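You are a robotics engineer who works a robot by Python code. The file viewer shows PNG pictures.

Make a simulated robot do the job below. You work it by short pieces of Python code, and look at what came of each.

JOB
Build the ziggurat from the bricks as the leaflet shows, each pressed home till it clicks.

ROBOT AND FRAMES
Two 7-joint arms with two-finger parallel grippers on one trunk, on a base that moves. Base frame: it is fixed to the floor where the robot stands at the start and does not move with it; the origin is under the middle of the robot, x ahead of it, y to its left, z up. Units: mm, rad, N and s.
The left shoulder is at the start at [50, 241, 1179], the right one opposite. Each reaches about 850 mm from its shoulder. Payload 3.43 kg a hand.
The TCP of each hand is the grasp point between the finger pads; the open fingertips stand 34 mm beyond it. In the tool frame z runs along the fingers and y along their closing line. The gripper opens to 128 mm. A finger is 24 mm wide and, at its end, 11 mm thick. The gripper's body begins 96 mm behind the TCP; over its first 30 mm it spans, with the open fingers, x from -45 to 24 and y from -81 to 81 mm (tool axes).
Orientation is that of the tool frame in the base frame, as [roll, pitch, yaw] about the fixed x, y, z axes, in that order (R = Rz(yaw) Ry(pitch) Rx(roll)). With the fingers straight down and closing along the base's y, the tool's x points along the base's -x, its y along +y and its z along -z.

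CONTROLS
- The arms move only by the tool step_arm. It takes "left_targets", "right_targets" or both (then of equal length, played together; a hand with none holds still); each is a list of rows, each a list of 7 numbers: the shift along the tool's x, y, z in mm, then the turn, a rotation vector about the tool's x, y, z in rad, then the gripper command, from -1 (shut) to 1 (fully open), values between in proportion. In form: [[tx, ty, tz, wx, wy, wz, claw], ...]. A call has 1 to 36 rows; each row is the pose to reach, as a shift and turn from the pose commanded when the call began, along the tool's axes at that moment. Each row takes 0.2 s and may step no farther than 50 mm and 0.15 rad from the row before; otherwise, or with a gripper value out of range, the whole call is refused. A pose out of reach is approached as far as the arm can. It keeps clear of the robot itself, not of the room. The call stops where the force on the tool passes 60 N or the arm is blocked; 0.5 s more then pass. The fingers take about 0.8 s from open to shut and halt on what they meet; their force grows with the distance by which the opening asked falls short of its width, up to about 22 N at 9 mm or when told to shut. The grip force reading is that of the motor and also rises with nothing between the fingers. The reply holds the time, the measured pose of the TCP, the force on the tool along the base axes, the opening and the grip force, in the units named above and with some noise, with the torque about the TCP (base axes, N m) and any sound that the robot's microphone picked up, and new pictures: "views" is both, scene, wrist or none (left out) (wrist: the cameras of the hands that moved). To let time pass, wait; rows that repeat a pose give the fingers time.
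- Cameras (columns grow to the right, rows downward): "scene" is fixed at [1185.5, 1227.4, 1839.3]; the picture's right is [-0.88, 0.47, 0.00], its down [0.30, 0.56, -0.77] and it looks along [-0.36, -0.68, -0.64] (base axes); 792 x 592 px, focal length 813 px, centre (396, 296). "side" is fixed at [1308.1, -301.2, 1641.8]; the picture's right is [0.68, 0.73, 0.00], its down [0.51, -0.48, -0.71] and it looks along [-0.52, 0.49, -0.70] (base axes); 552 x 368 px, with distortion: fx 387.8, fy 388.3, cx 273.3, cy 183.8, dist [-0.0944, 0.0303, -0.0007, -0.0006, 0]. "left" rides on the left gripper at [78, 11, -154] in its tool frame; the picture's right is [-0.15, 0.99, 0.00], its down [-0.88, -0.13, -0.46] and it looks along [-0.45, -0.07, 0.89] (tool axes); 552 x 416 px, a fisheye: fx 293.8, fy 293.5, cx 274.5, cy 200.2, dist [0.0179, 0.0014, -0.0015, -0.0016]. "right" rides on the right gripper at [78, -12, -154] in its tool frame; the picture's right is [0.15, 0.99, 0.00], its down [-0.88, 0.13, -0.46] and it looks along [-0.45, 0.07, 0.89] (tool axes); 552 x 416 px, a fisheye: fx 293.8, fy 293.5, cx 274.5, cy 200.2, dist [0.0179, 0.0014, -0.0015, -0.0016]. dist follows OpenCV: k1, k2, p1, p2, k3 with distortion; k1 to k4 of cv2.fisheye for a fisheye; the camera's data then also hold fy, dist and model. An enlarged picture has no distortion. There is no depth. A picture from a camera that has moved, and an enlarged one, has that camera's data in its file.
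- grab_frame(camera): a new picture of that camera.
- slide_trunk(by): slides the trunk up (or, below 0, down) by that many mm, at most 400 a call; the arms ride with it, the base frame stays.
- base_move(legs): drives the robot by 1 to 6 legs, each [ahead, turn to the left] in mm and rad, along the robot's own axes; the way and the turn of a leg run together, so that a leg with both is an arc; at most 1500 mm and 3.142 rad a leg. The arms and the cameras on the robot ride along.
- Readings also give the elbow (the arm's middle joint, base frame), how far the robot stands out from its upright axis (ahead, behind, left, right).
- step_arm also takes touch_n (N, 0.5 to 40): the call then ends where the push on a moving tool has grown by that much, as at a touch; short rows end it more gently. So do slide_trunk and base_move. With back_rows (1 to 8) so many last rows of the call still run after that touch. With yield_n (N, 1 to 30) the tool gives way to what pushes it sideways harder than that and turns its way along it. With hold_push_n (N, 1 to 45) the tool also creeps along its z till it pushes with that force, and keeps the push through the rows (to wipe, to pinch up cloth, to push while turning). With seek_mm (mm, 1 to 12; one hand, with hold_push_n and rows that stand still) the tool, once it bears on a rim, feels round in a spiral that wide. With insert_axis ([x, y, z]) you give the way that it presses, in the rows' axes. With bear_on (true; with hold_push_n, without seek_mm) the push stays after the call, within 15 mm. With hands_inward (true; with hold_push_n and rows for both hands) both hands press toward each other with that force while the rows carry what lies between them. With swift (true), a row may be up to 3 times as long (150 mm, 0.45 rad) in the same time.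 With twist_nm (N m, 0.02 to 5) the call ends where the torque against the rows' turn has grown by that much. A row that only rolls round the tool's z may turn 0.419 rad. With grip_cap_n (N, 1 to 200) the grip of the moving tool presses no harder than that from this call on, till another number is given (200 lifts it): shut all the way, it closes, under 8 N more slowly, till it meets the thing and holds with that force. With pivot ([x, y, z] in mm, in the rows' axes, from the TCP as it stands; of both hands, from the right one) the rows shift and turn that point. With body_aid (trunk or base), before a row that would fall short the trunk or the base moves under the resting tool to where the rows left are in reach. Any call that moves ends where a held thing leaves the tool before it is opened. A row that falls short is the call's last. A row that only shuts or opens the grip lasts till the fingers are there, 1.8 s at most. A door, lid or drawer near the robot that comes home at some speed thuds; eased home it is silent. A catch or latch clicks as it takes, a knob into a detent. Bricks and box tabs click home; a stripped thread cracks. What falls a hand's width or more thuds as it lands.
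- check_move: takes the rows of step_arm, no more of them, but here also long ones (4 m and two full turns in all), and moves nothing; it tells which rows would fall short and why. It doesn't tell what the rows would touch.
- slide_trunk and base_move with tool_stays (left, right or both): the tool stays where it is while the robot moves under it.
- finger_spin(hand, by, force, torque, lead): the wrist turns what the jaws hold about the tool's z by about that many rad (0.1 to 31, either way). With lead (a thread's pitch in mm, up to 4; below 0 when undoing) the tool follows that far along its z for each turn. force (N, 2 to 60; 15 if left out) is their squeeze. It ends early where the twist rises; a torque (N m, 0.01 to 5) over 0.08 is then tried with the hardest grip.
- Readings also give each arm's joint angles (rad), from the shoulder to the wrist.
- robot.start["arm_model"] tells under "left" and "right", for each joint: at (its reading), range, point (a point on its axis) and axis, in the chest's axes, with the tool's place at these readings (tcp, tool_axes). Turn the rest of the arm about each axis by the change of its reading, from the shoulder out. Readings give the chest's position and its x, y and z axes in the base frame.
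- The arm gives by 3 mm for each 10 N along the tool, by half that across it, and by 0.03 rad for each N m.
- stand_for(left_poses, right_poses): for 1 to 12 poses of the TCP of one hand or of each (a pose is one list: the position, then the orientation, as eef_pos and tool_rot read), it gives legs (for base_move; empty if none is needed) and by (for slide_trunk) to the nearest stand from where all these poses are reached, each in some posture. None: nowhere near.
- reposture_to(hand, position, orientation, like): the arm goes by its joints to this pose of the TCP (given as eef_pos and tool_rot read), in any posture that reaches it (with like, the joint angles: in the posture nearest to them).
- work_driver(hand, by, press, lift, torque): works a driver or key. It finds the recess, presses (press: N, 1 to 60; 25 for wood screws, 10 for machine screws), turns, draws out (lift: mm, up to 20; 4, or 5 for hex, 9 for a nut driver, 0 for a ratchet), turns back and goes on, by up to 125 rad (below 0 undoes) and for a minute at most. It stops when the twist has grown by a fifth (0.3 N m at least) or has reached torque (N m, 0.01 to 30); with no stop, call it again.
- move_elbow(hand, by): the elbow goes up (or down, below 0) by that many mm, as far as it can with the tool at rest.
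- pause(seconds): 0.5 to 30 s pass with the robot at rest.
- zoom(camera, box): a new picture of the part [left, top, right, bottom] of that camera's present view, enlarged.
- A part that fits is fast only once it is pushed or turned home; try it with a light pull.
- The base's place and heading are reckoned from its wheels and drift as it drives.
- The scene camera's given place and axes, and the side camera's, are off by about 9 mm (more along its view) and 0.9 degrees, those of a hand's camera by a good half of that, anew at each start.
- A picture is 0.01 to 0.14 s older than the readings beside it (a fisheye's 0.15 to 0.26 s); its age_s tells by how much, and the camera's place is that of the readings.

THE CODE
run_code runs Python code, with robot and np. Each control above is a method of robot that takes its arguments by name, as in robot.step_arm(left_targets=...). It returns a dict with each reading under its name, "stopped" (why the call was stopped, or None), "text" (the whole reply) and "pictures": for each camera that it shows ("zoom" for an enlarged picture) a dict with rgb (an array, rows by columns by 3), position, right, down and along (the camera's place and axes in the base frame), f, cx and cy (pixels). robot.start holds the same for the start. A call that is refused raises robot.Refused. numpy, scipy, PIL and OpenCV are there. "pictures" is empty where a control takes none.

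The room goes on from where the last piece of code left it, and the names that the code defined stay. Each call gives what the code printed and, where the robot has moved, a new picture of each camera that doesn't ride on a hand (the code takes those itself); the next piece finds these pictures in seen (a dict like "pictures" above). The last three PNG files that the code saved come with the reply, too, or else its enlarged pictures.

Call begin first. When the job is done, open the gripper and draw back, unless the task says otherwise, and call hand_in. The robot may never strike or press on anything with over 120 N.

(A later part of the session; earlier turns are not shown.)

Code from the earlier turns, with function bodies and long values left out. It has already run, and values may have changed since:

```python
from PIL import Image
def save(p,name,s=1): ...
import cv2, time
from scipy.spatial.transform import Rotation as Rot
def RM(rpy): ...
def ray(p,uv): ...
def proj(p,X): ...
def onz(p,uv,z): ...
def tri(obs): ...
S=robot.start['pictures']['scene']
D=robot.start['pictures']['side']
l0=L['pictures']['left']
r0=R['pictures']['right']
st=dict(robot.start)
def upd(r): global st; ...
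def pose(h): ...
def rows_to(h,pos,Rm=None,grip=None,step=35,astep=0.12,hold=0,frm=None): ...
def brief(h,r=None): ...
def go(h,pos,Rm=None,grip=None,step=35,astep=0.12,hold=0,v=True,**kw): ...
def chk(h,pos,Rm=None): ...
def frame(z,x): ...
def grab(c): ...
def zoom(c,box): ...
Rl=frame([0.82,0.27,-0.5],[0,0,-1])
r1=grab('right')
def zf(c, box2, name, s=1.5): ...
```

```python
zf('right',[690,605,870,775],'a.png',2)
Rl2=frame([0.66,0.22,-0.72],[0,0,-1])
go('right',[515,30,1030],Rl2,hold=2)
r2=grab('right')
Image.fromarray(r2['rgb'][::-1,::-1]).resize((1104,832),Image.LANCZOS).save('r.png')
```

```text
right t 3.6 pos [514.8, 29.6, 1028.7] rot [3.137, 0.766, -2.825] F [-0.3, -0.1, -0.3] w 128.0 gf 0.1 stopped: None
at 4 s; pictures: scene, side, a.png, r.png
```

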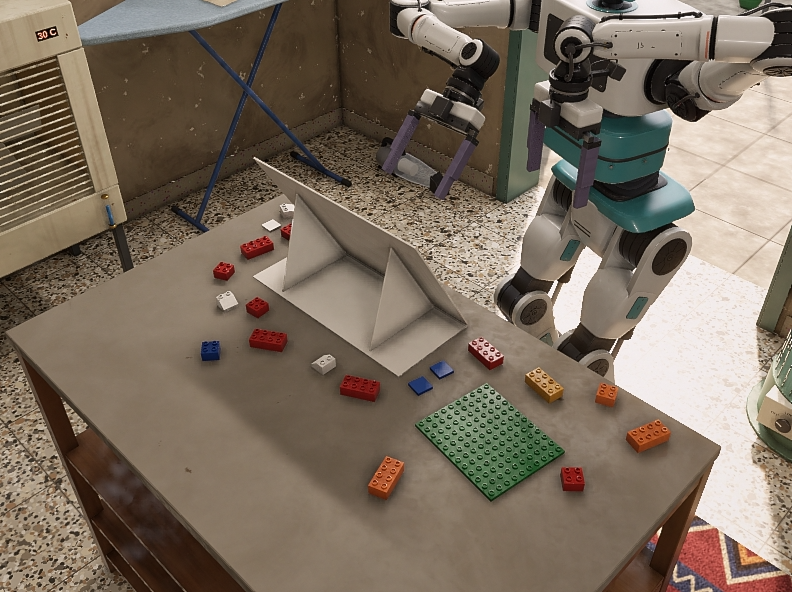

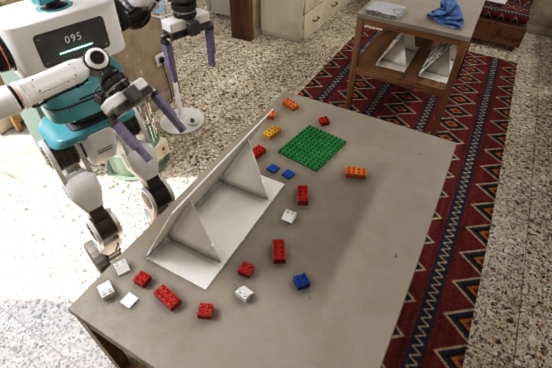

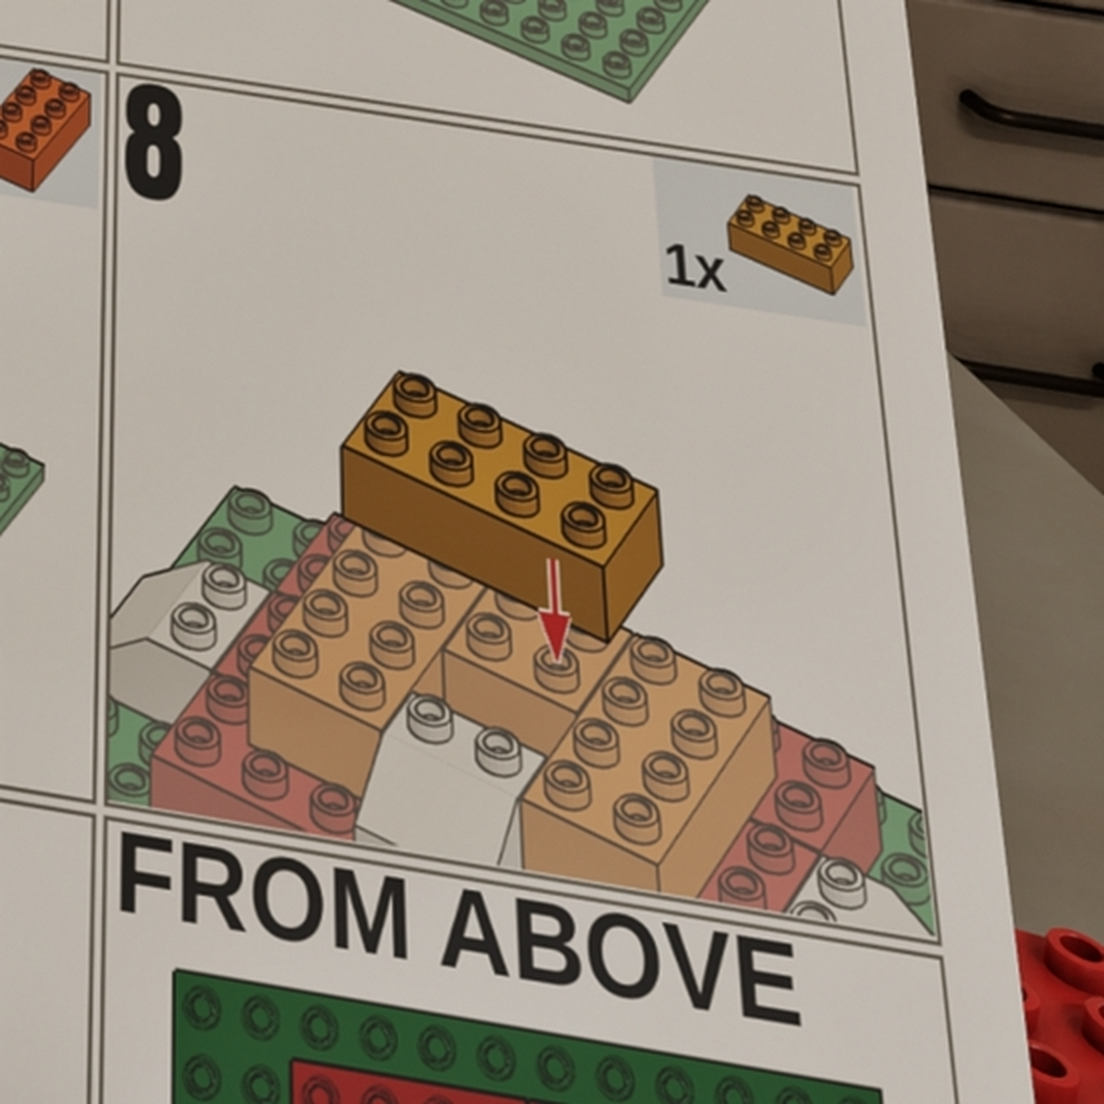

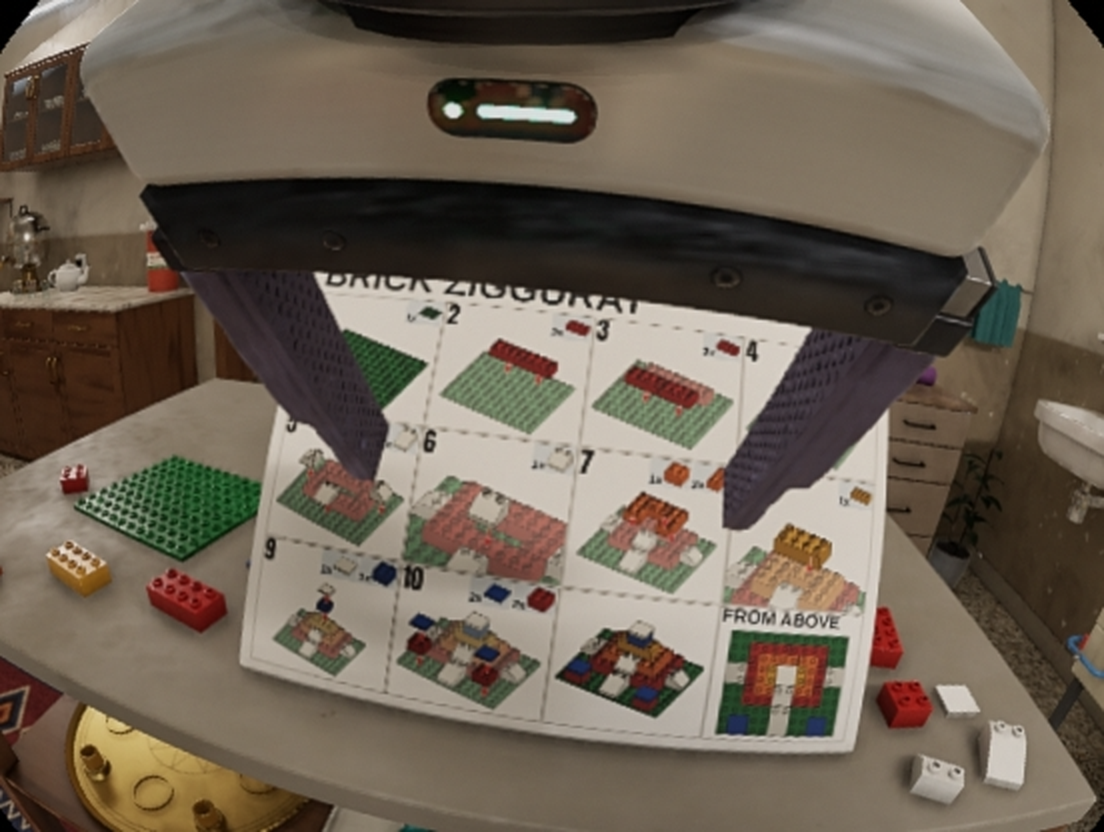

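```python
zf('right',[250,535,410,695],'a.png',2);zf('right',[390,560,560,720],'b.png',2);zf('right',[545,580,720,740],'c.png',2)
```

```text
at 4 s; pictures: a.png, b.png, c.png
```

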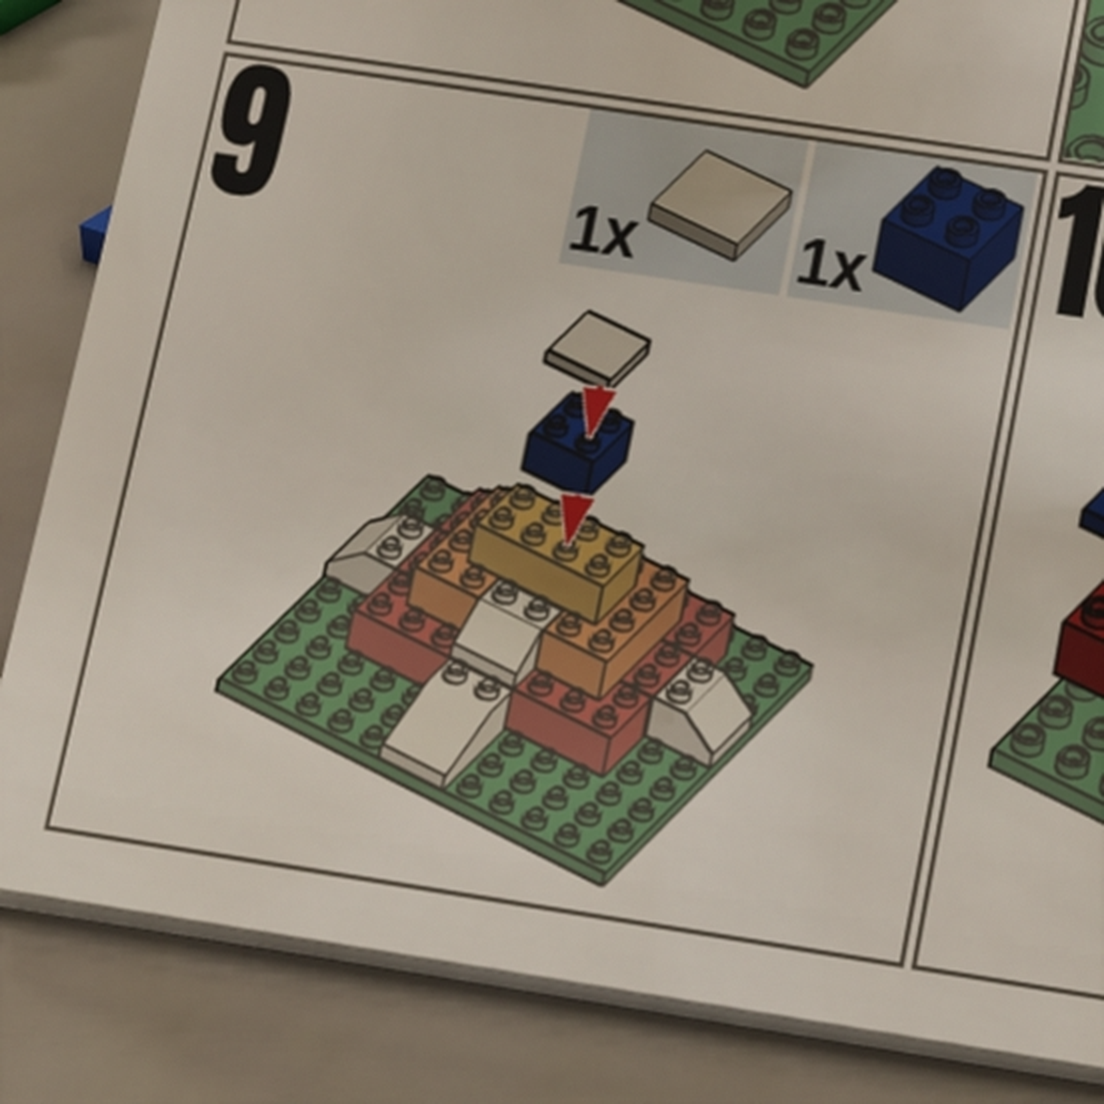

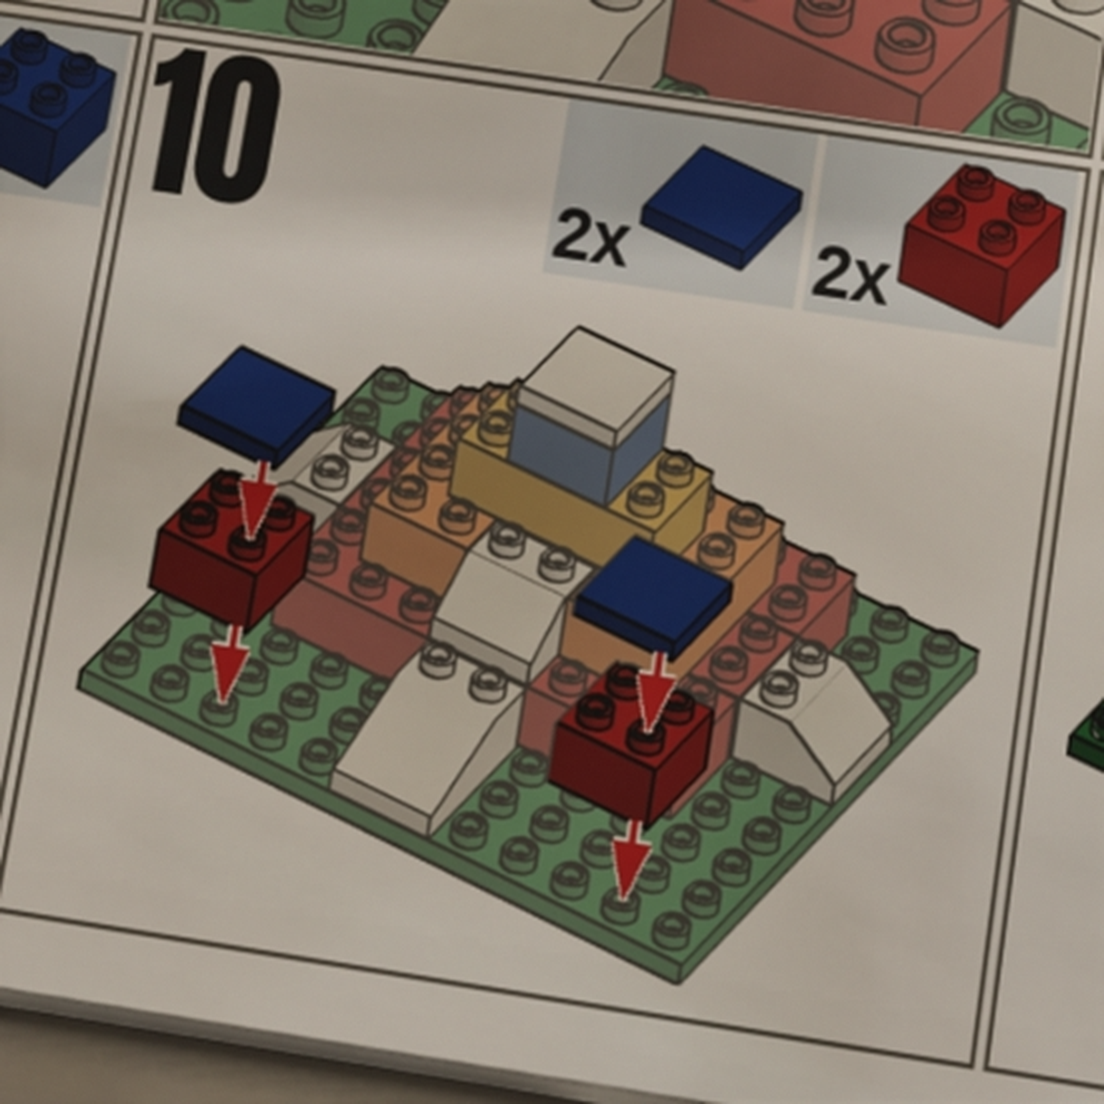

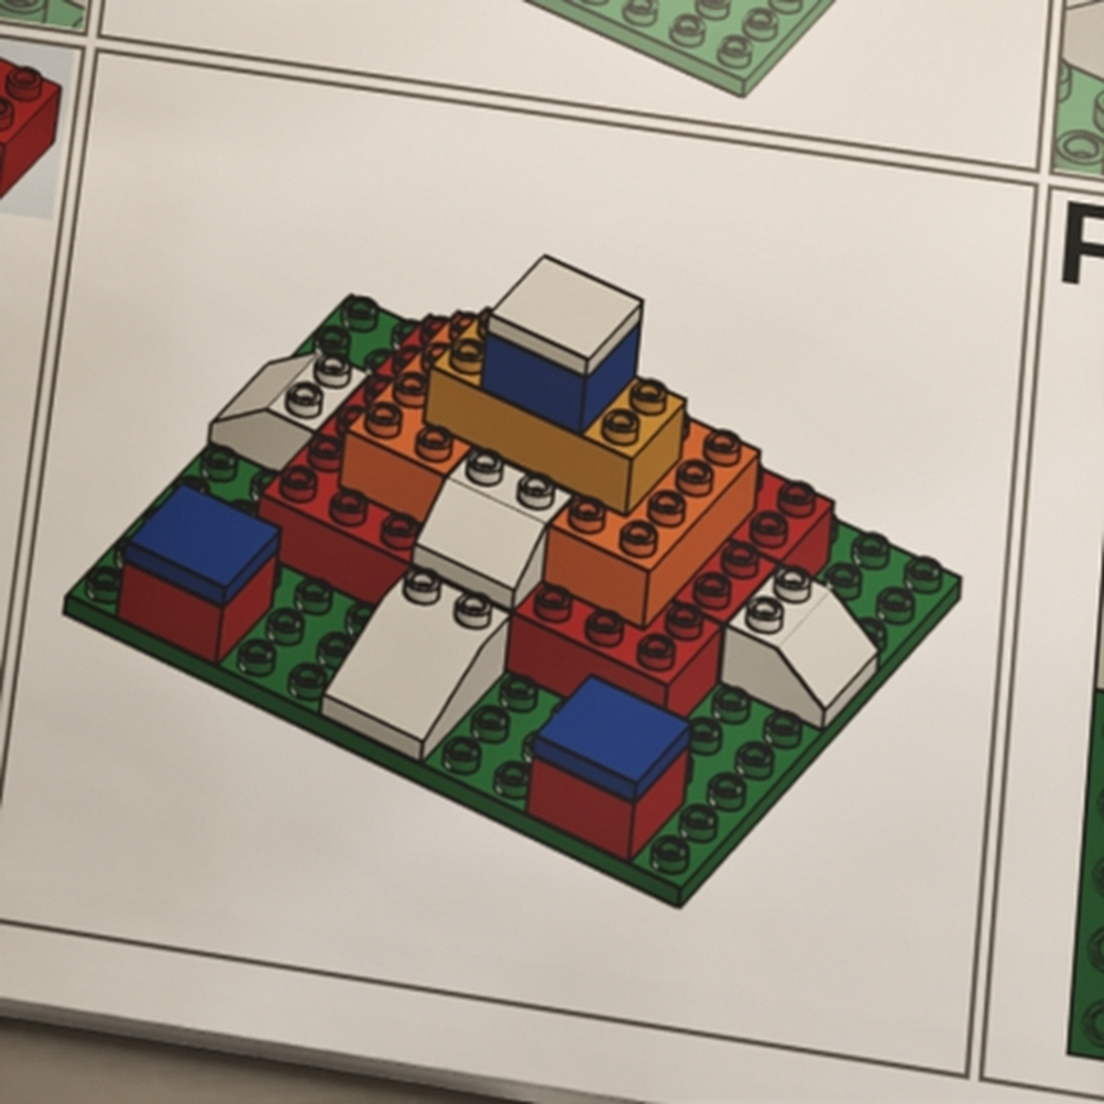

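```python
zf('right',[700,600,865,755],'a.png',2);zf('right',[850,600,1060,810],'b.png',1.5)
```

```text
at 4 s; pictures: a.png, b.png
```

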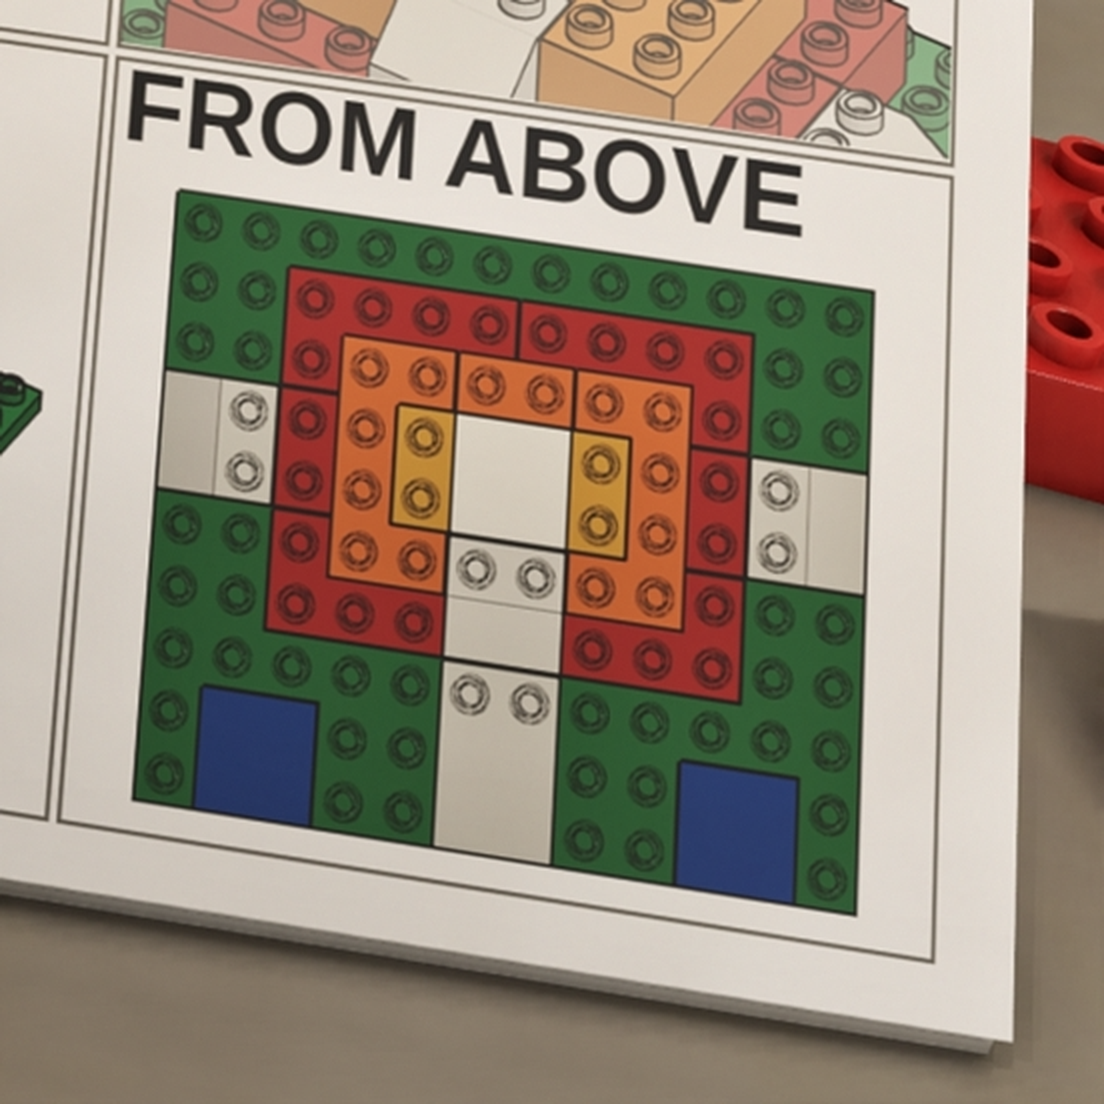

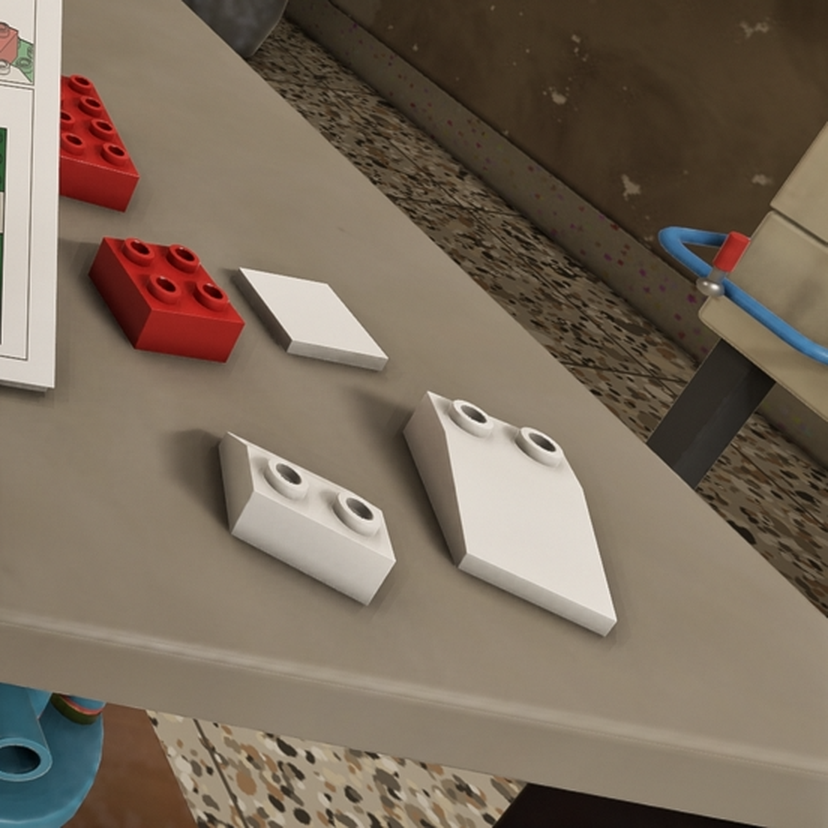

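```python
parts0={'R8a':((486,352),(258,151)),'R8b':((360,387),(303,195)),'R8c':((268,339),(279,251)),'R8d':((257,246),(167,297)),
'R4a':((572,477),(323,121)),'R4b':((257,306),(246,269)),'R4c':((223,269),(205,311)),'R4d':(None,(143,279)),
'Sa':((323,363),(289,216)),'Sb':((227,300),(244,294)),'Sc':(None,(121,268)),'SL':((287,210),(107,290)),
'O8a':((648,434),(290,103)),'O8b':((386,475),(356,172)),'O4':((606,393),(272,115)),'Y8':((544,383),(271,132)),'B4':((210,349),(302,281)),
'TW':((271,225),(129,300)),'TBa':((441,369),(272,168)),'TBb':((420,385),(289,174))}
P0={}
for k,(a,b) in parts0.items():
    z=800 if k[0]=='T' else 808
    pa=onz(S,a,z)[0] if a else None; pb=onz(D,b,z)[0]
    P0[k]=pb if pa is None else (pa+pb)/2
    print(k,pa,pb)
print('table',onz(S,[(720,448),(7,332),(283,195)],795),onz(D,[(282,92),(69,309),(456,143)],795))
print('easel top',tri([(S,(254,158)),(r1,(552-860/2,416-466/2))]),tri([(S,(404,247)),(r1,(552-293/2,416-422/2))]))
print('easel bottom',tri([(r0,(233,209)),(r2,(552-853/2,416-751/2))]),tri([(l0,(287,204)),(r0,(467,173)),(r2,(552-240/2,416-664/2))]))
print(st['stands out'])
z=zoom('scene',[440,0,792,400]);save(z,'a.png')
```

```text
R8a [530.25 340.88 808.  ] [544.18 346.59 808.  ]
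R8b [774.3  312.93 808.  ] [788.02 308.95 808.  ]
R8c [872.4 120.3 808. ] [884.86 117.09 808.  ]
R8d [ 786.9  -169.55  808.  ] [ 799.3  -171.41  808.  ]
R4a [565.34 644.49 808.  ] [579.12 634.84 808.  ]
R4b [857.07  20.02 808.  ] [867.86  18.47 808.  ]
R4c [ 877.84 -125.68  808.  ] [ 890.22 -125.77  808.  ]
R4d None [ 716.37 -188.76  808.  ]
Sa [807.32 227.37 808.  ] [817.58 220.77 808.  ]
Sb [903.22 -25.18 808.  ] [918.06 -30.69 808.  ]
Sc None [ 649.63 -214.36  808.  ]
SL [ 677.17 -269.94  808.  ] [ 683.7  -270.99  808.  ]
O8a [400.07 632.15 808.  ] [411.63 630.84 808.  ]
O8b [821.84 504.69 808.  ] [833.94 504.54 808.  ]
O4 [401.59 526.02 808.  ] [423.18 524.   808.  ]
Y8 [482.79 455.74 808.  ] [497.35 449.75 808.  ]
B4 [977.02  95.97 808.  ] [988.34  96.1  808.  ]
TW [ 727.88 -241.6   800.  ] [ 739.12 -243.2   800.  ]
TBa [621.55 333.69 800.  ] [631.5  329.07 800.  ]
TBb [674.82 351.1  800.  ] [689.   349.08 800.  ]
table [[ 305.74  703.19  795.  ]
 [1303.72 -145.82  795.  ]
 [ 655.02 -353.29  795.  ]] [[ 317.09  679.53  795.  ]
 [ 659.15 -364.47  795.  ]
 [ 979.07  901.73  795.  ]]
easel top (array([ 792.1 ,  -92.63, 1065.45]), [np.float64(1.2713651459236066), np.float64(1.2713651459234576)]) (array([ 660.32,  279.35, 1047.01]), [np.float64(9.329940054370521), np.float64(9.329940054370468)])
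easel bottom (array([ 653.91, -140.99,  810.86]), [np.float64(4.60701458228704), np.float64(4.607014582287148)]) (array([528.74, 250.48, 799.4 ]), [np.float64(4.455151869099181), np.float64(2.3473208158978838), np.float64(5.543784915985412)])
[569.0, 280.0, 538.0, 373.0]
at 4 s; pictures: a.png
```

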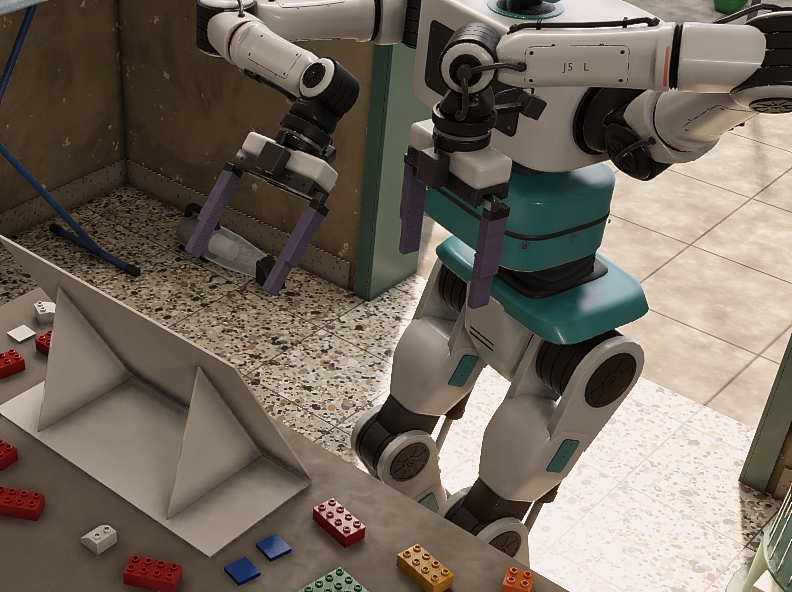

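```python
z=zoom('side',[0,40,240,300]);save(z,'a.png',1.6)
TH=0.319
U=np.array([np.cos(TH),np.sin(TH),0]);V=np.array([-np.sin(TH),np.cos(TH),0])
def Rdown(yaw):
    # yaw: direction (base) in which the camera looks; tool x points the opposite way
    return frame([0,0,-1],[-np.cos(yaw),-np.sin(yaw),0])
def rpy(Rm): return [float(a) for a in Rot.from_matrix(Rm).as_euler('xyz')]
for h,k in [('right','B4'),('left','B4'),('right','R8c'),('left','O8b'),('right','Sb')]:
    p=P0[k].copy();p[2]=835
    r=robot.stand_for(**{h+'_poses':[[*map(float,p),*rpy(Rdown(TH))]]}); print(h,k,r['text'])
r=robot.stand_for(left_poses=[[637,510,835,*rpy(Rdown(TH))]]);print(r)
```

```text
right B4 legs: [[225.0, 0.0], [0.0, 1.571]]
by: -100.0
left B4 legs: [[225.0, 0.0], [0.0, -1.047]]
by: -100.0
right R8c legs: [[225.0, 0.0], [0.0, 1.047]]
by: 0.0
left O8b legs: [[0.0, 0.983], [270.4, 0.0], [0.0, -2.03]]
by: -100.0
right Sb legs: [[225.0, 0.0], [0.0, 1.047]]
by: 0.0
{'stopped': None, 'text': 'legs: [[0.0, 0.464], [167.7, 0.0], [0.0, -0.464]]\nby: 0.0', 'legs': [[0.0, 0.464], [167.7, 0.0], [0.0, -0.464]], 'by': 0.0, 'pictures': {}}
at 4 s; pictures: scene, side, a.png
```

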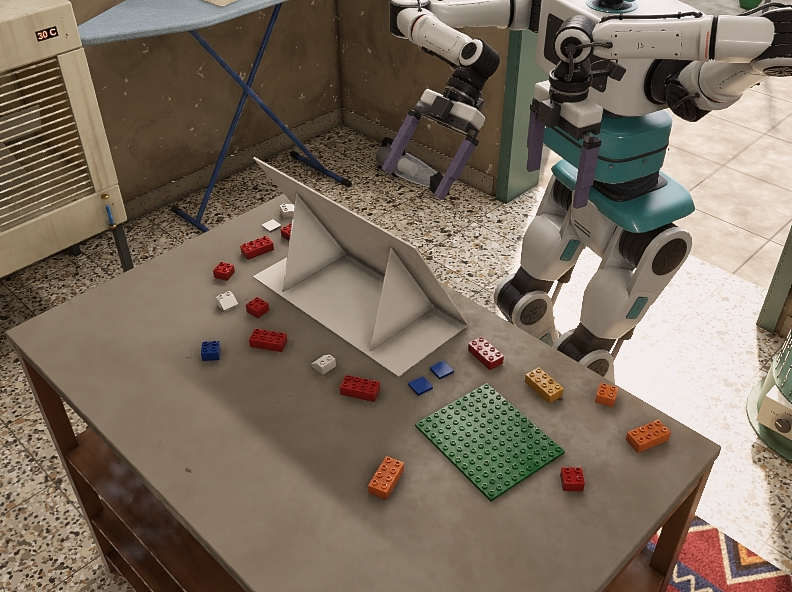

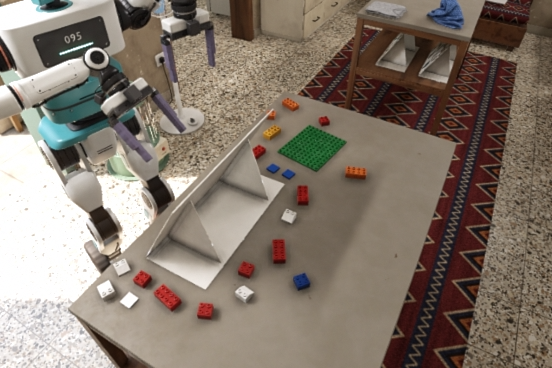

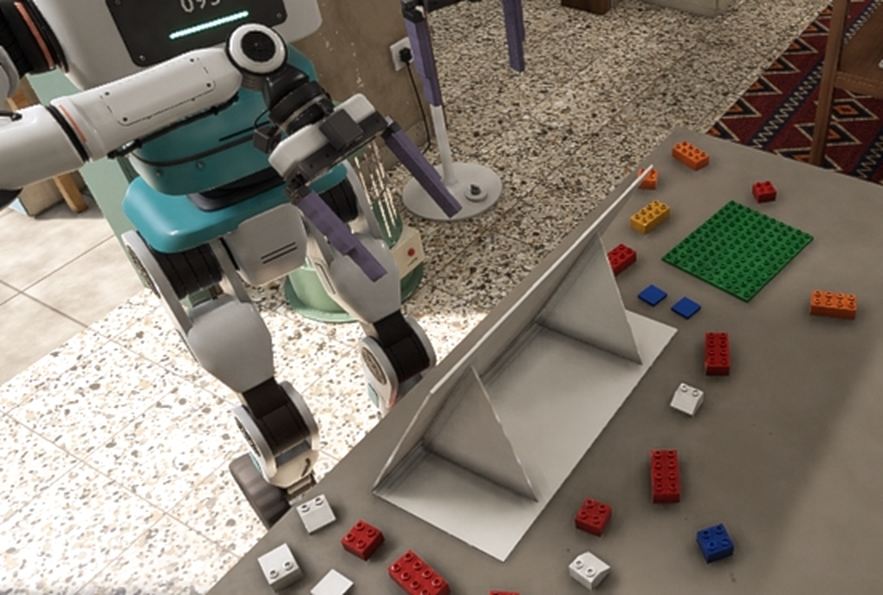

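```python
def uv(p): p=np.asarray(p,float); return np.stack([p@U,p@V,p[...,2]],-1)
def xyz(u,v,z): return u*U+v*V+np.array([0,0,z])
for n,px in dict(vac_tip=(440,195),vac_back=(380,170),doorL=(497,201),doorL2=(545,182),doorR=(757,326),heater=(748,420),heater2=(792,462),iron1=(350,184),iron2=(205,231),cooler=(130,268),wheelR=(520,325),corner=(342,122)).items():
    p=onz(S,px,0)[0]; print(n,p,uv(p))
for n,px in dict(fan=(182,122),fanfront=(185,134),heater=(150,178),heater2=(174,160),table2=(350,106),table2b=(436,133),wheelR=(105,268)).items():
    p=onz(D,px,0)[0]; print(n,p,uv(p))
AM=robot.start['arm_model']
def fk(h,q,chest=None,Rc=None):
    m=AM[h]; Rr=np.eye(3); t=np.zeros(3); pts=[];axs=[]
    for i in range(7):
        p=np.array(m['point'][i]);a=np.array(m['axis'][i]);a=a/np.linalg.norm(a)
        pts.append(Rr@p+t);axs.append(Rr@a)
        Ri=Rot.from_rotvec(a*(q[i]-m['at'][i])).as_matrix()
        t=Rr@(p-Ri@p)+t; Rr=Rr@Ri
    tcp=Rr@np.array(m['tcp'])+t; Rt=Rr@np.array(m['tool_axes']).T
    pts=np.array(pts);axs=np.array(axs)
    if chest is not None:
        tcp=Rc@tcp+chest;Rt=Rc@Rt;pts=pts@Rc.T+chest;axs=axs@Rc.T
    return tcp,Rt,pts,axs
def chest(): return np.array(st['chest position']),np.array(st['chest axes']).T
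t_,R_,pts,_=fk('right',st['right_joint angles'],*chest()); print(t_,st['right_eef_pos'],rpy(R_),pts,st['right_elbow'])
```

```text
vac_tip [ -330.4  -1249.67     0.  ] [ -705.65 -1083.       0.  ]
vac_back [ -200.11 -1547.8      0.  ] [ -675.43 -1406.96     0.  ]
doorL [ -516.14 -1099.55     0.  ] [-834.94 -882.21    0.  ]
doorL2 [ -780.43 -1128.83     0.  ] [-1095.08  -827.12     0.  ]
doorR [-868.77  -31.51    0.  ] [-834.83  242.54    0.  ]
heater [-517.91  263.55    0.  ] [-409.13  412.68    0.  ]
heater2 [-507.72  437.84    0.  ] [-344.79  574.98    0.  ]
iron1 [  -34.27 -1504.36     0.  ] [ -504.34 -1417.71     0.  ]
iron2 [  620.61 -1454.64     0.  ] [  133.09 -1575.89     0.  ]
cooler [  940.16 -1352.79     0.  ] [  468.47 -1579.39     0.  ]
wheelR [-158.11 -412.42    0.  ] [-279.47 -342.03    0.  ]
corner [ -241.2  -2031.32     0.  ] [ -866.09 -1853.2      0.  ]
fan [-819.19  791.2     0.  ] [-529.73 1008.2     0.  ]
fanfront [-683.96  726.75    0.  ] [-421.54  904.58    0.  ]
heater [-461.22  317.54    0.  ] [-338.37  446.17    0.  ]
heater2 [-501.92  519.33   -0.  ] [-313.73  650.54   -0.  ]
table2 [-116.67 1841.25    0.  ] [ 466.66 1784.95    0.  ]
table2b [ 514.66 2028.43    0.  ] [1124.85 1764.69    0.  ]
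wheelR [ -43.67 -191.15    0.  ] [-101.42 -167.81    0.  ]
[ 514.33   30.8  1029.97] [514.8, 29.6, 1028.7] [3.1366390739299854, 0.7646766865866308, -2.824611646792107] [[  49.7  -176.6  1176.8 ]
 [  49.7  -241.   1176.8 ]
 [ 137.73 -270.86 1178.73]
 [ 349.64 -321.39 1184.52]
 [ 366.43 -224.94 1190.06]
 [ 359.47  -21.31 1200.27]
 [ 395.57   -9.19 1160.58]] [346.9, -323.0, 1179.6]
at 4 s; pictures: none, as the robot has not moved
```

```python
from scipy.optimize import least_squares
def ik(h,pos,Rm,c,Rc,q0,elbow_up=0.0,reg=0.01):
    lo,hi=np.array(AM[h]['range']).T
    def res(q):
        t,Rt,pts,_=fk(h,q,c,Rc)
        return np.r_[t-pos,300*Rot.from_matrix(Rm.T@Rt).as_rotvec(),elbow_up*(c[2]+320-pts[3,2]),reg*100*(q-q0)]
    s=least_squares(res,np.clip(q0,lo+.06,hi-.06),bounds=(lo+.05,hi-.05),max_nfev=60)
    return s.x,np.linalg.norm(s.fun[:6])
def easel_clear(pts):
    # least distance from the arm's centre line to the easel sheet (table frame)
    P=uv(np.concatenate([np.linspace(pts[1],pts[3],10),np.linspace(pts[3],pts[5],20)]))
    s=np.linspace(0,1,15)
    E=np.array([[579+141*a,v,800+258*a] for a in s for v in np.linspace(-345,72,30)])
    return np.min(np.linalg.norm(P[:,None]-E[None],axis=2))
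T={k:P0[k] for k in ['SL','TW','R8d','R4c','Sb','R4b','B4','R8c','Sa','R8b','O8b','R8a','Y8','O4','O8a','R4a']}
T['plFL']=xyz(830,370,860);T['plNR']=xyz(700,200,810)
qL0=np.array(robot.start['left_joint angles'])
t0=time.time()
for phi,v0 in [(1.0,-130),(1.3,-30)]:
    c=xyz(205,v0,1180);Rc=Rot.from_euler('z',TH-phi).as_matrix()
    print('phi',phi,'shoulder',uv(c+Rc@np.array([50,241,0])))
    for k,p in T.items():
        p=p.copy();p[2]+=25
        best=None
        for q0 in [qL0,np.array([0,2.0,0,1.2,0,0,0.]),np.array([0.5,1.8,-1.0,1.2,1,-1,0.]),np.array([0.,1.9,1.5,1.2,0,1,0.])]:
            q,e=ik('left',p,Rdown(TH),c,Rc,q0,elbow_up=0.03,reg=0.002)
            pts=fk('left',q,c,Rc)[2]
            sc=e*10-pts[3,2]
            if best is None or sc<best[0]: best=(sc,q,e,pts)
        print(k,best[1],round(best[2],1),'elbow',uv(best[3][3]).round(),'clear',round(easel_clear(best[3])))
print(time.time()-t0)
```

```text
phi 1.0 shoulder [ 434.81  -41.86 1180.  ]
SL [ 1.94  0.18 -2.52  1.57  2.11 -0.77  1.97] 0.2 elbow [ 630. -264. 1277.] clear 167
TW [ 1.9   0.31 -2.52  1.5   2.08 -0.81  1.83] 0.2 elbow [ 661. -239. 1261.] clear 118
R8d [ 1.92  0.56 -2.52  1.53  1.99 -0.87  1.67] 0.2 elbow [ 705. -175. 1256.] clear 53
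R4c [ 1.84  0.64 -2.52  1.23  2.13 -0.96  1.31] 0.2 elbow [ 718. -158. 1233.] clear 78
Sb [-1.1   2.52  0.13  1.3  -0.58  0.76 -2.22] 3.0 elbow [ 713. -142. 1276.] clear 118
R4b [-0.94  2.52 -0.09  1.59 -0.53  0.57 -2.26] 0.2 elbow [ 704. -122. 1312.] clear 99
B4 [ 1.77  0.99 -2.52  0.89 -0.94  1.08 -2.45] 0.2 elbow [ 744.  -58. 1201.] clear 135
R8c [-0.87  2.41 -0.32  1.54  2.81 -0.57  0.51] 0.2 elbow [ 713.  -82. 1312.] clear 133
Sa [-0.61  2.31 -0.7   1.75 -0.23  0.42 -2.95] 0.1 elbow [ 703.  -20. 1335.] clear 113
R8b [2.65 0.9  2.16 1.72 0.02 0.43 2.9 ] 0.1 elbow [ 699.   16. 1333.] clear 110
O8b [2.63 1.37 2.08 0.75 0.01 1.   2.66] 0.5 elbow [ 710.   98. 1215.] clear 142
R8a [ 0.26  2.32 -1.94  2.27  0.91  0.02  1.41] 0.1 elbow [ 605.  137. 1369.] clear 128
Y8 [ 0.56  2.37 -2.31  1.94  0.03  0.28  2.04] 0.1 elbow [ 560.  185. 1352.] clear 229
O4 [ 0.86  2.52 -2.52  1.66  2.81 -0.49 -1.  ] 8.1 elbow [ 490.  227. 1327.] clear 309
O8a [ 1.24  2.52 -2.52  1.05  2.59 -0.9  -1.  ] 4.6 elbow [ 468.  260. 1245.] clear 309
R4a [ 1.19  2.14 -2.52  0.85  2.78 -0.97 -0.84] 0.5 elbow [ 577.  231. 1224.] clear 253
plFL [ 0.86  2.03 -2.18  0.84  2.81 -1.06 -0.67] 0.4 elbow [ 622.  196. 1251.] clear 237
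plNR [ 0.19  2.24 -1.83  1.95  0.06  0.28  2.35] 0.1 elbow [ 628.  128. 1354.] clear 130
phi 1.3 shoulder [ 450.59  -13.71 1180.  ]
SL [ 1.9   0.43 -2.52  1.45  2.08 -0.86  1.98] 0.2 elbow [ 639. -248. 1257.] clear 158
TW [ 1.87  0.55 -2.52  1.4   2.06 -0.89  1.85] 0.2 elbow [ 668. -226. 1244.] clear 112
R8d [-1.1   2.52  0.31  1.46 -0.87  0.76 -1.57] 0.9 elbow [ 684. -194. 1278.] clear 58
R4c [ 1.85  0.88 -2.52  1.17  2.08 -1.01  1.36] 0.2 elbow [ 728. -148. 1222.] clear 78
Sb [-1.06  2.52 -0.27  1.27 -0.06  0.71 -2.47] 0.2 elbow [ 690. -182. 1284.] clear 114
R4b [-0.9   2.52 -0.42  1.58 -0.03  0.52 -2.55] 0.2 elbow [ 687. -160. 1320.] clear 97
B4 [-1.1   2.16 -0.15  0.95 -0.31  0.91 -2.62] 0.9 elbow [ 744.  -98. 1239.] clear 158
R8c [-0.68  2.25 -0.57  1.57  2.81 -0.55  0.58] 0.2 elbow [ 724.  -74. 1315.] clear 136
Sa [2.57 0.83 2.14 1.81 0.32 0.38 2.95] 0.1 elbow [ 713.  -60. 1340.] clear 115
R8b [ 0.02  2.17 -1.44  1.81  2.81 -0.39  0.11] 0.1 elbow [ 708.   58. 1339.] clear 112
O8b [ 0.82  1.97 -2.16  0.98  2.81 -0.89 -0.28] 0.4 elbow [ 710.  145. 1243.] clear 174
R8a [ 0.55  2.46 -2.3   2.38  0.34 -0.09  1.99] 0.1 elbow [ 616.  169. 1370.] clear 128
Y8 [ 0.01  1.88 -2.52  2.06  1.58  0.87  0.9 ] 0.6 elbow [ 734.   83. 1262.] clear 158
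O4 [1.09 1.84 2.52 1.79 1.55 1.08 0.87] 0.2 elbow [ 711.  153. 1210.] clear 166
O8a [1.25 2.14 2.52 1.26 1.15 1.01 1.24] 0.1 elbow [ 649.  222. 1221.] clear 215
R4a [ 1.21  2.52 -2.52  1.09  2.61 -0.87 -0.7 ] 4.1 elbow [ 572.  263. 1250.] clear 267
plFL [ 0.96  2.33 -2.39  1.09  2.81 -0.93 -0.62] 0.3 elbow [ 628.  218. 1285.] clear 252
plNR [ 0.45  2.36 -2.2   2.07  0.12  0.19  2.32] 0.1 elbow [ 646.  146. 1362.] clear 130
23.845713138580322
at 4 s; pictures: none, as the robot has not moved
```

```python
go('right',[400,-120,1100],Rdown(0))
go('right',[300,-260,1100],Rdown(0))
go('left',[350,270,1160],Rdown(0))
print(st['stands out'])
r=upd(robot.base_move(legs=[[0,TH],[190,0]]));print(r['text'])
```

```text
right t 5.5 pos [399.6, -120.2, 1100.7] rot [-3.14, 0.0, -3.137] F [-0.7, 0.0, 0.6] w 128.0 gf 0.1 stopped: None
right t 7.0 pos [299.1, -258.5, 1099.2] rot [3.14, 0.004, -3.139] F [0.4, -0.6, 0.0] w 128.0 gf 0.0 stopped: None
left t 7.9 pos [349.1, 269.9, 1160.2] rot [-3.14, 0.001, -3.141] F [-0.1, 0.4, 0.4] w 128.1 gf 0.1 stopped: None
[396.0, 280.0, 545.0, 580.0]
t: 10.7
left_eef_pos: [423.7, 425.1, 1159.0]
left_tool_rot: [3.141, -0.001, -2.817]
left_force: [0.1, -0.3, 0.5]
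left_torque: [-0.01, 0.03, -0.01]
left_gripper_width: 128.1
left_gripper_force: 0.1
left_joint angles: [-0.3, 2.269, 0.757, 1.97, 2.314, -1.597, 0.782]
left_elbow: [146.5, 543.3, 1372.5]
right_eef_pos: [544.1, -91.5, 1100.3]
right_tool_rot: [-3.139, 0.003, -2.824]
right_force: [-0.3, 0.2, -0.6]
right_torque: [0.01, 0.01, 0.04]
right_gripper_width: 128.0
right_gripper_force: 0.1
right_joint angles: [1.911, 1.152, -1.316, 2.265, -1.084, 1.897, -1.922]
right_elbow: [519.1, -373.5, 1232.5]
trunk travel left (down, up): [-349.0, 52.0]
robot x, y, heading: [180.1, 60.9, 0.323]
stands out: [397.0, 280.0, 544.0, 580.0]
chest position: [179.1, 58.7, 1177.5]
chest axes: [[0.9482, 0.3177, -0.0004], [-0.3177, 0.9482, 0.0], [0.0004, 0.0001, 1.0]]
at 11 s; pictures: scene, side
```

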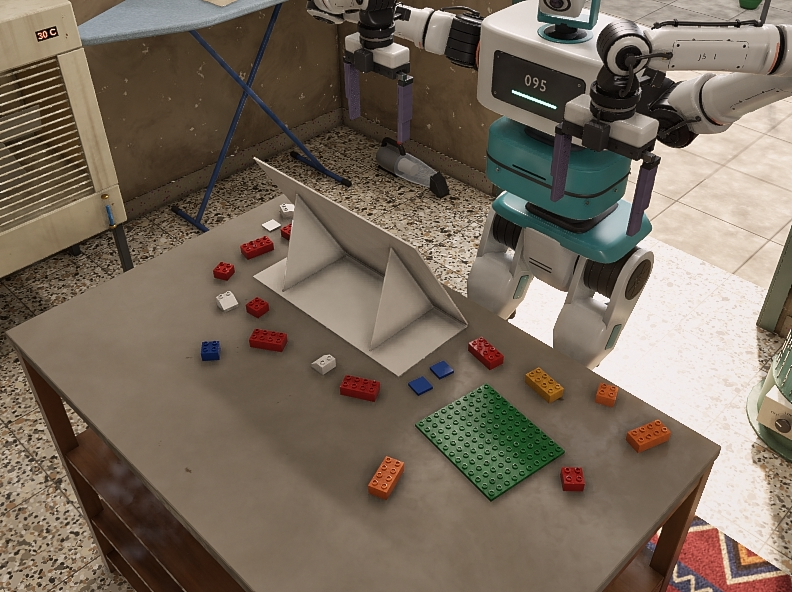

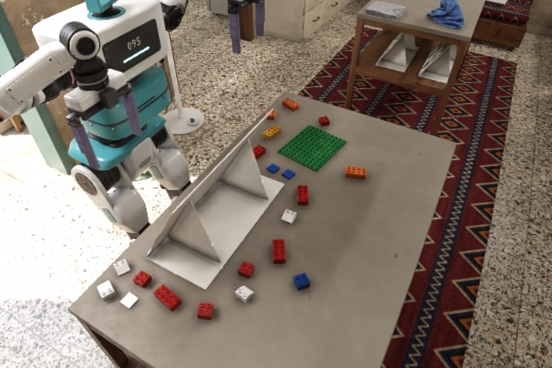

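```python
r=upd(robot.move_elbow(hand='right',by=-200));print(r['stopped'],r['right_elbow'],r['stands out'],r['right_joint angles'])
r=upd(robot.base_move(legs=[[0,-np.pi/2-0.004]]));print(r['text'])
```

```text
None [529.4, -363.4, 1207.0] [397.0, 280.0, 544.0, 579.0] [1.698, 1.119, -1.079, 2.267, -1.112, 1.981, -1.874]
t: 15.9
left_eef_pos: [543.1, -187.2, 1160.0]
left_tool_rot: [-3.141, 0.001, 1.894]
left_force: [0.5, 0.4, 0.1]
left_torque: [0.0, -0.01, 0.01]
left_gripper_width: 128.1
left_gripper_force: 0.0
left_joint angles: [-0.302, 2.271, 0.756, 1.972, 2.314, -1.593, 0.784]
left_elbow: [663.8, 86.9, 1373.6]
right_eef_pos: [28.4, -307.6, 1100.2]
right_tool_rot: [3.142, 0.002, 1.887]
right_force: [0.9, -0.5, -0.4]
right_torque: [0.01, 0.0, -0.01]
right_gripper_width: 128.0
right_gripper_force: 0.2
right_joint angles: [1.7, 1.117, -1.08, 2.267, -1.11, 1.981, -1.874]
right_elbow: [-244.5, -293.0, 1208.5]
trunk travel left (down, up): [-350.0, 51.0]
robot x, y, heading: [176.8, 57.0, -1.249]
stands out: [397.0, 280.0, 544.0, 578.0]
chest position: [178.4, 59.0, 1179.1]
chest axes: [[0.3164, -0.9486, 0.0], [0.9486, 0.3164, -0.0002], [0.0002, 0.0001, 1.0]]
at 16 s; pictures: scene, side
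```

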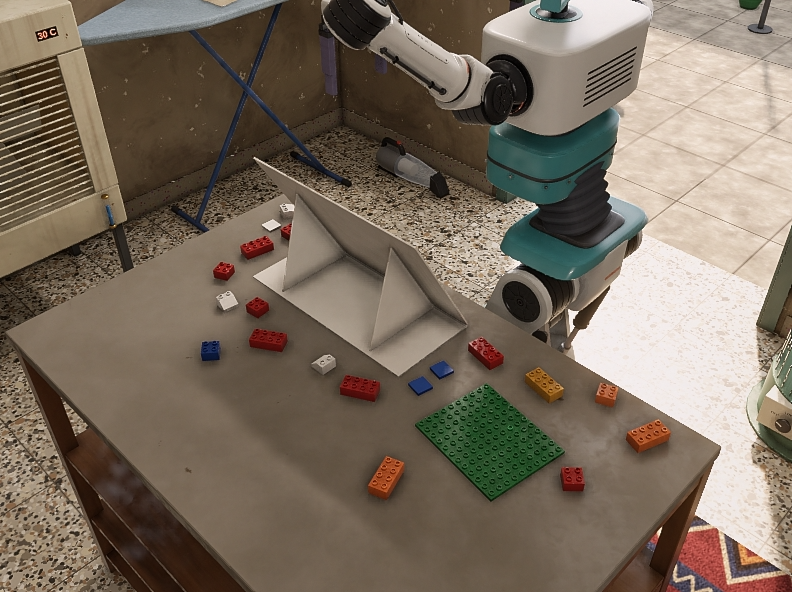

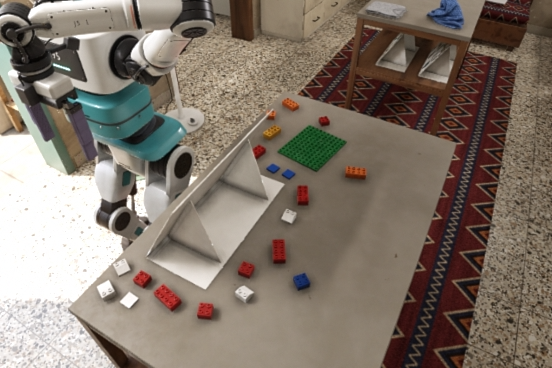

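```python
for q in ([0.6,0.15,-0.2,1.6,-0.1,1.9,-1.5],[0.9,0.25,-0.6,1.5,-0.8,1.9,-1.9],[0.7,0.2,-0.4,1.6,-1.2,0.8,-1.9]):
    t,Rt,pts,_=fk('right',q); print(t,Rt[:,2],pts[3],pts[5])
q=[0.9,0.25,-0.6,1.5,-0.8,1.9,-1.9]
t,Rt,pts,_=fk('right',q,*chest()); print(t,uv(t))
```

```text
[ 301.12 -188.     37.77] [-0.82  0.16  0.55] [ 239.59 -283.59 -242.37] [ 493.99 -226.22  -92.75]
[321.42 -21.95 -64.5 ] [-0.82  0.56 -0.13] [ 297.71 -306.92 -175.48] [ 514.43 -154.21  -33.66]
[547.09  34.84   5.18] [0.22 0.92 0.32] [ 260.81 -295.13 -221.65] [ 494.58 -182.75  -69.63]
[ 259.26 -252.85 1114.6 ] [ 166.89 -321.4  1114.6 ]
at 16 s; pictures: none, as the robot has not moved
```

```python
c,Rc=chest()
Rp=Rc@frame([0.85,0.0,-0.5],[0,0,-1]); pp=c+Rc@np.array([520,-230,-330])
for q0 in ([0.3,0.2,0,1.5,0,-0.5,0],[0.3,0.2,-0.2,1.5,-1.5,0.5,-1.5],[0.3,0.2,0,1.5,-2.8,0.5,-1.5]):
    q,e=ik('right',pp,Rp,c,Rc,np.array(q0,float),reg=0.02); print(q,e,fk('right',q)[2][3])
```

```text
[-0.12  0.04 -0.06  2.09 -0.05 -0.94  0.09] 0.018505158665953324 [  33.78 -252.07 -310.01]
[-0.09  0.39 -0.07  2.07 -2.81  0.91 -2.95] 54.41398729865397 [  44.84 -356.5  -288.35]
[-0.09  0.39 -0.07  2.07 -2.81  0.91 -2.95] 54.413986945338166 [  44.84 -356.5  -288.35]
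at 16 s; pictures: none, as the robot has not moved
```

```python
pp=c+Rc@np.array([510,-280,-300])
q,e=ik('right',pp,Rp,c,Rc,np.array([-0.1,0.2,0,2.05,0,-0.9,0.]),reg=0.02);print(q,e)
try:
    r=upd(robot.reposture_to(hand='right',position=[*map(float,pp)],orientation=rpy(Rp),like=[*map(float,q)]));print(r['text'])
except robot.Refused as ex: print('refused',ex)
```

```text
[-0.12  0.17  0.05  2.19  0.13 -1.03  0.07] 0.00576124047993692
t: 21.7
left_eef_pos: [542.8, -187.4, 1160.1]
left_tool_rot: [-3.141, 0.001, 1.894]
left_force: [0.3, -0.6, 0.4]
left_torque: [-0.02, 0.01, -0.02]
left_gripper_width: 128.1
left_gripper_force: 0.1
left_joint angles: [-0.3, 2.271, 0.756, 1.972, 2.314, -1.593, 0.784]
left_elbow: [663.8, 86.9, 1373.6]
right_eef_pos: [74.5, -511.8, 879.6]
right_tool_rot: [3.139, 1.044, 1.89]
right_force: [0.3, 0.0, -0.2]
right_torque: [-0.02, 0.06, 0.0]
right_gripper_width: 128.0
right_gripper_force: 0.1
right_joint angles: [-0.124, 0.169, 0.045, 2.187, 0.127, -1.019, 0.072]
right_elbow: [-90.4, -65.8, 871.9]
trunk travel left (down, up): [-350.0, 51.0]
robot x, y, heading: [176.7, 57.0, -1.249]
stands out: [545.0, 280.0, 544.0, 361.0]
chest position: [178.1, 58.9, 1179.2]
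chest axes: [[0.3161, -0.9487, 0.0], [0.9487, 0.3161, 0.0], [0.0, 0.0, 1.0]]
at 22 s; pictures: scene, side
```

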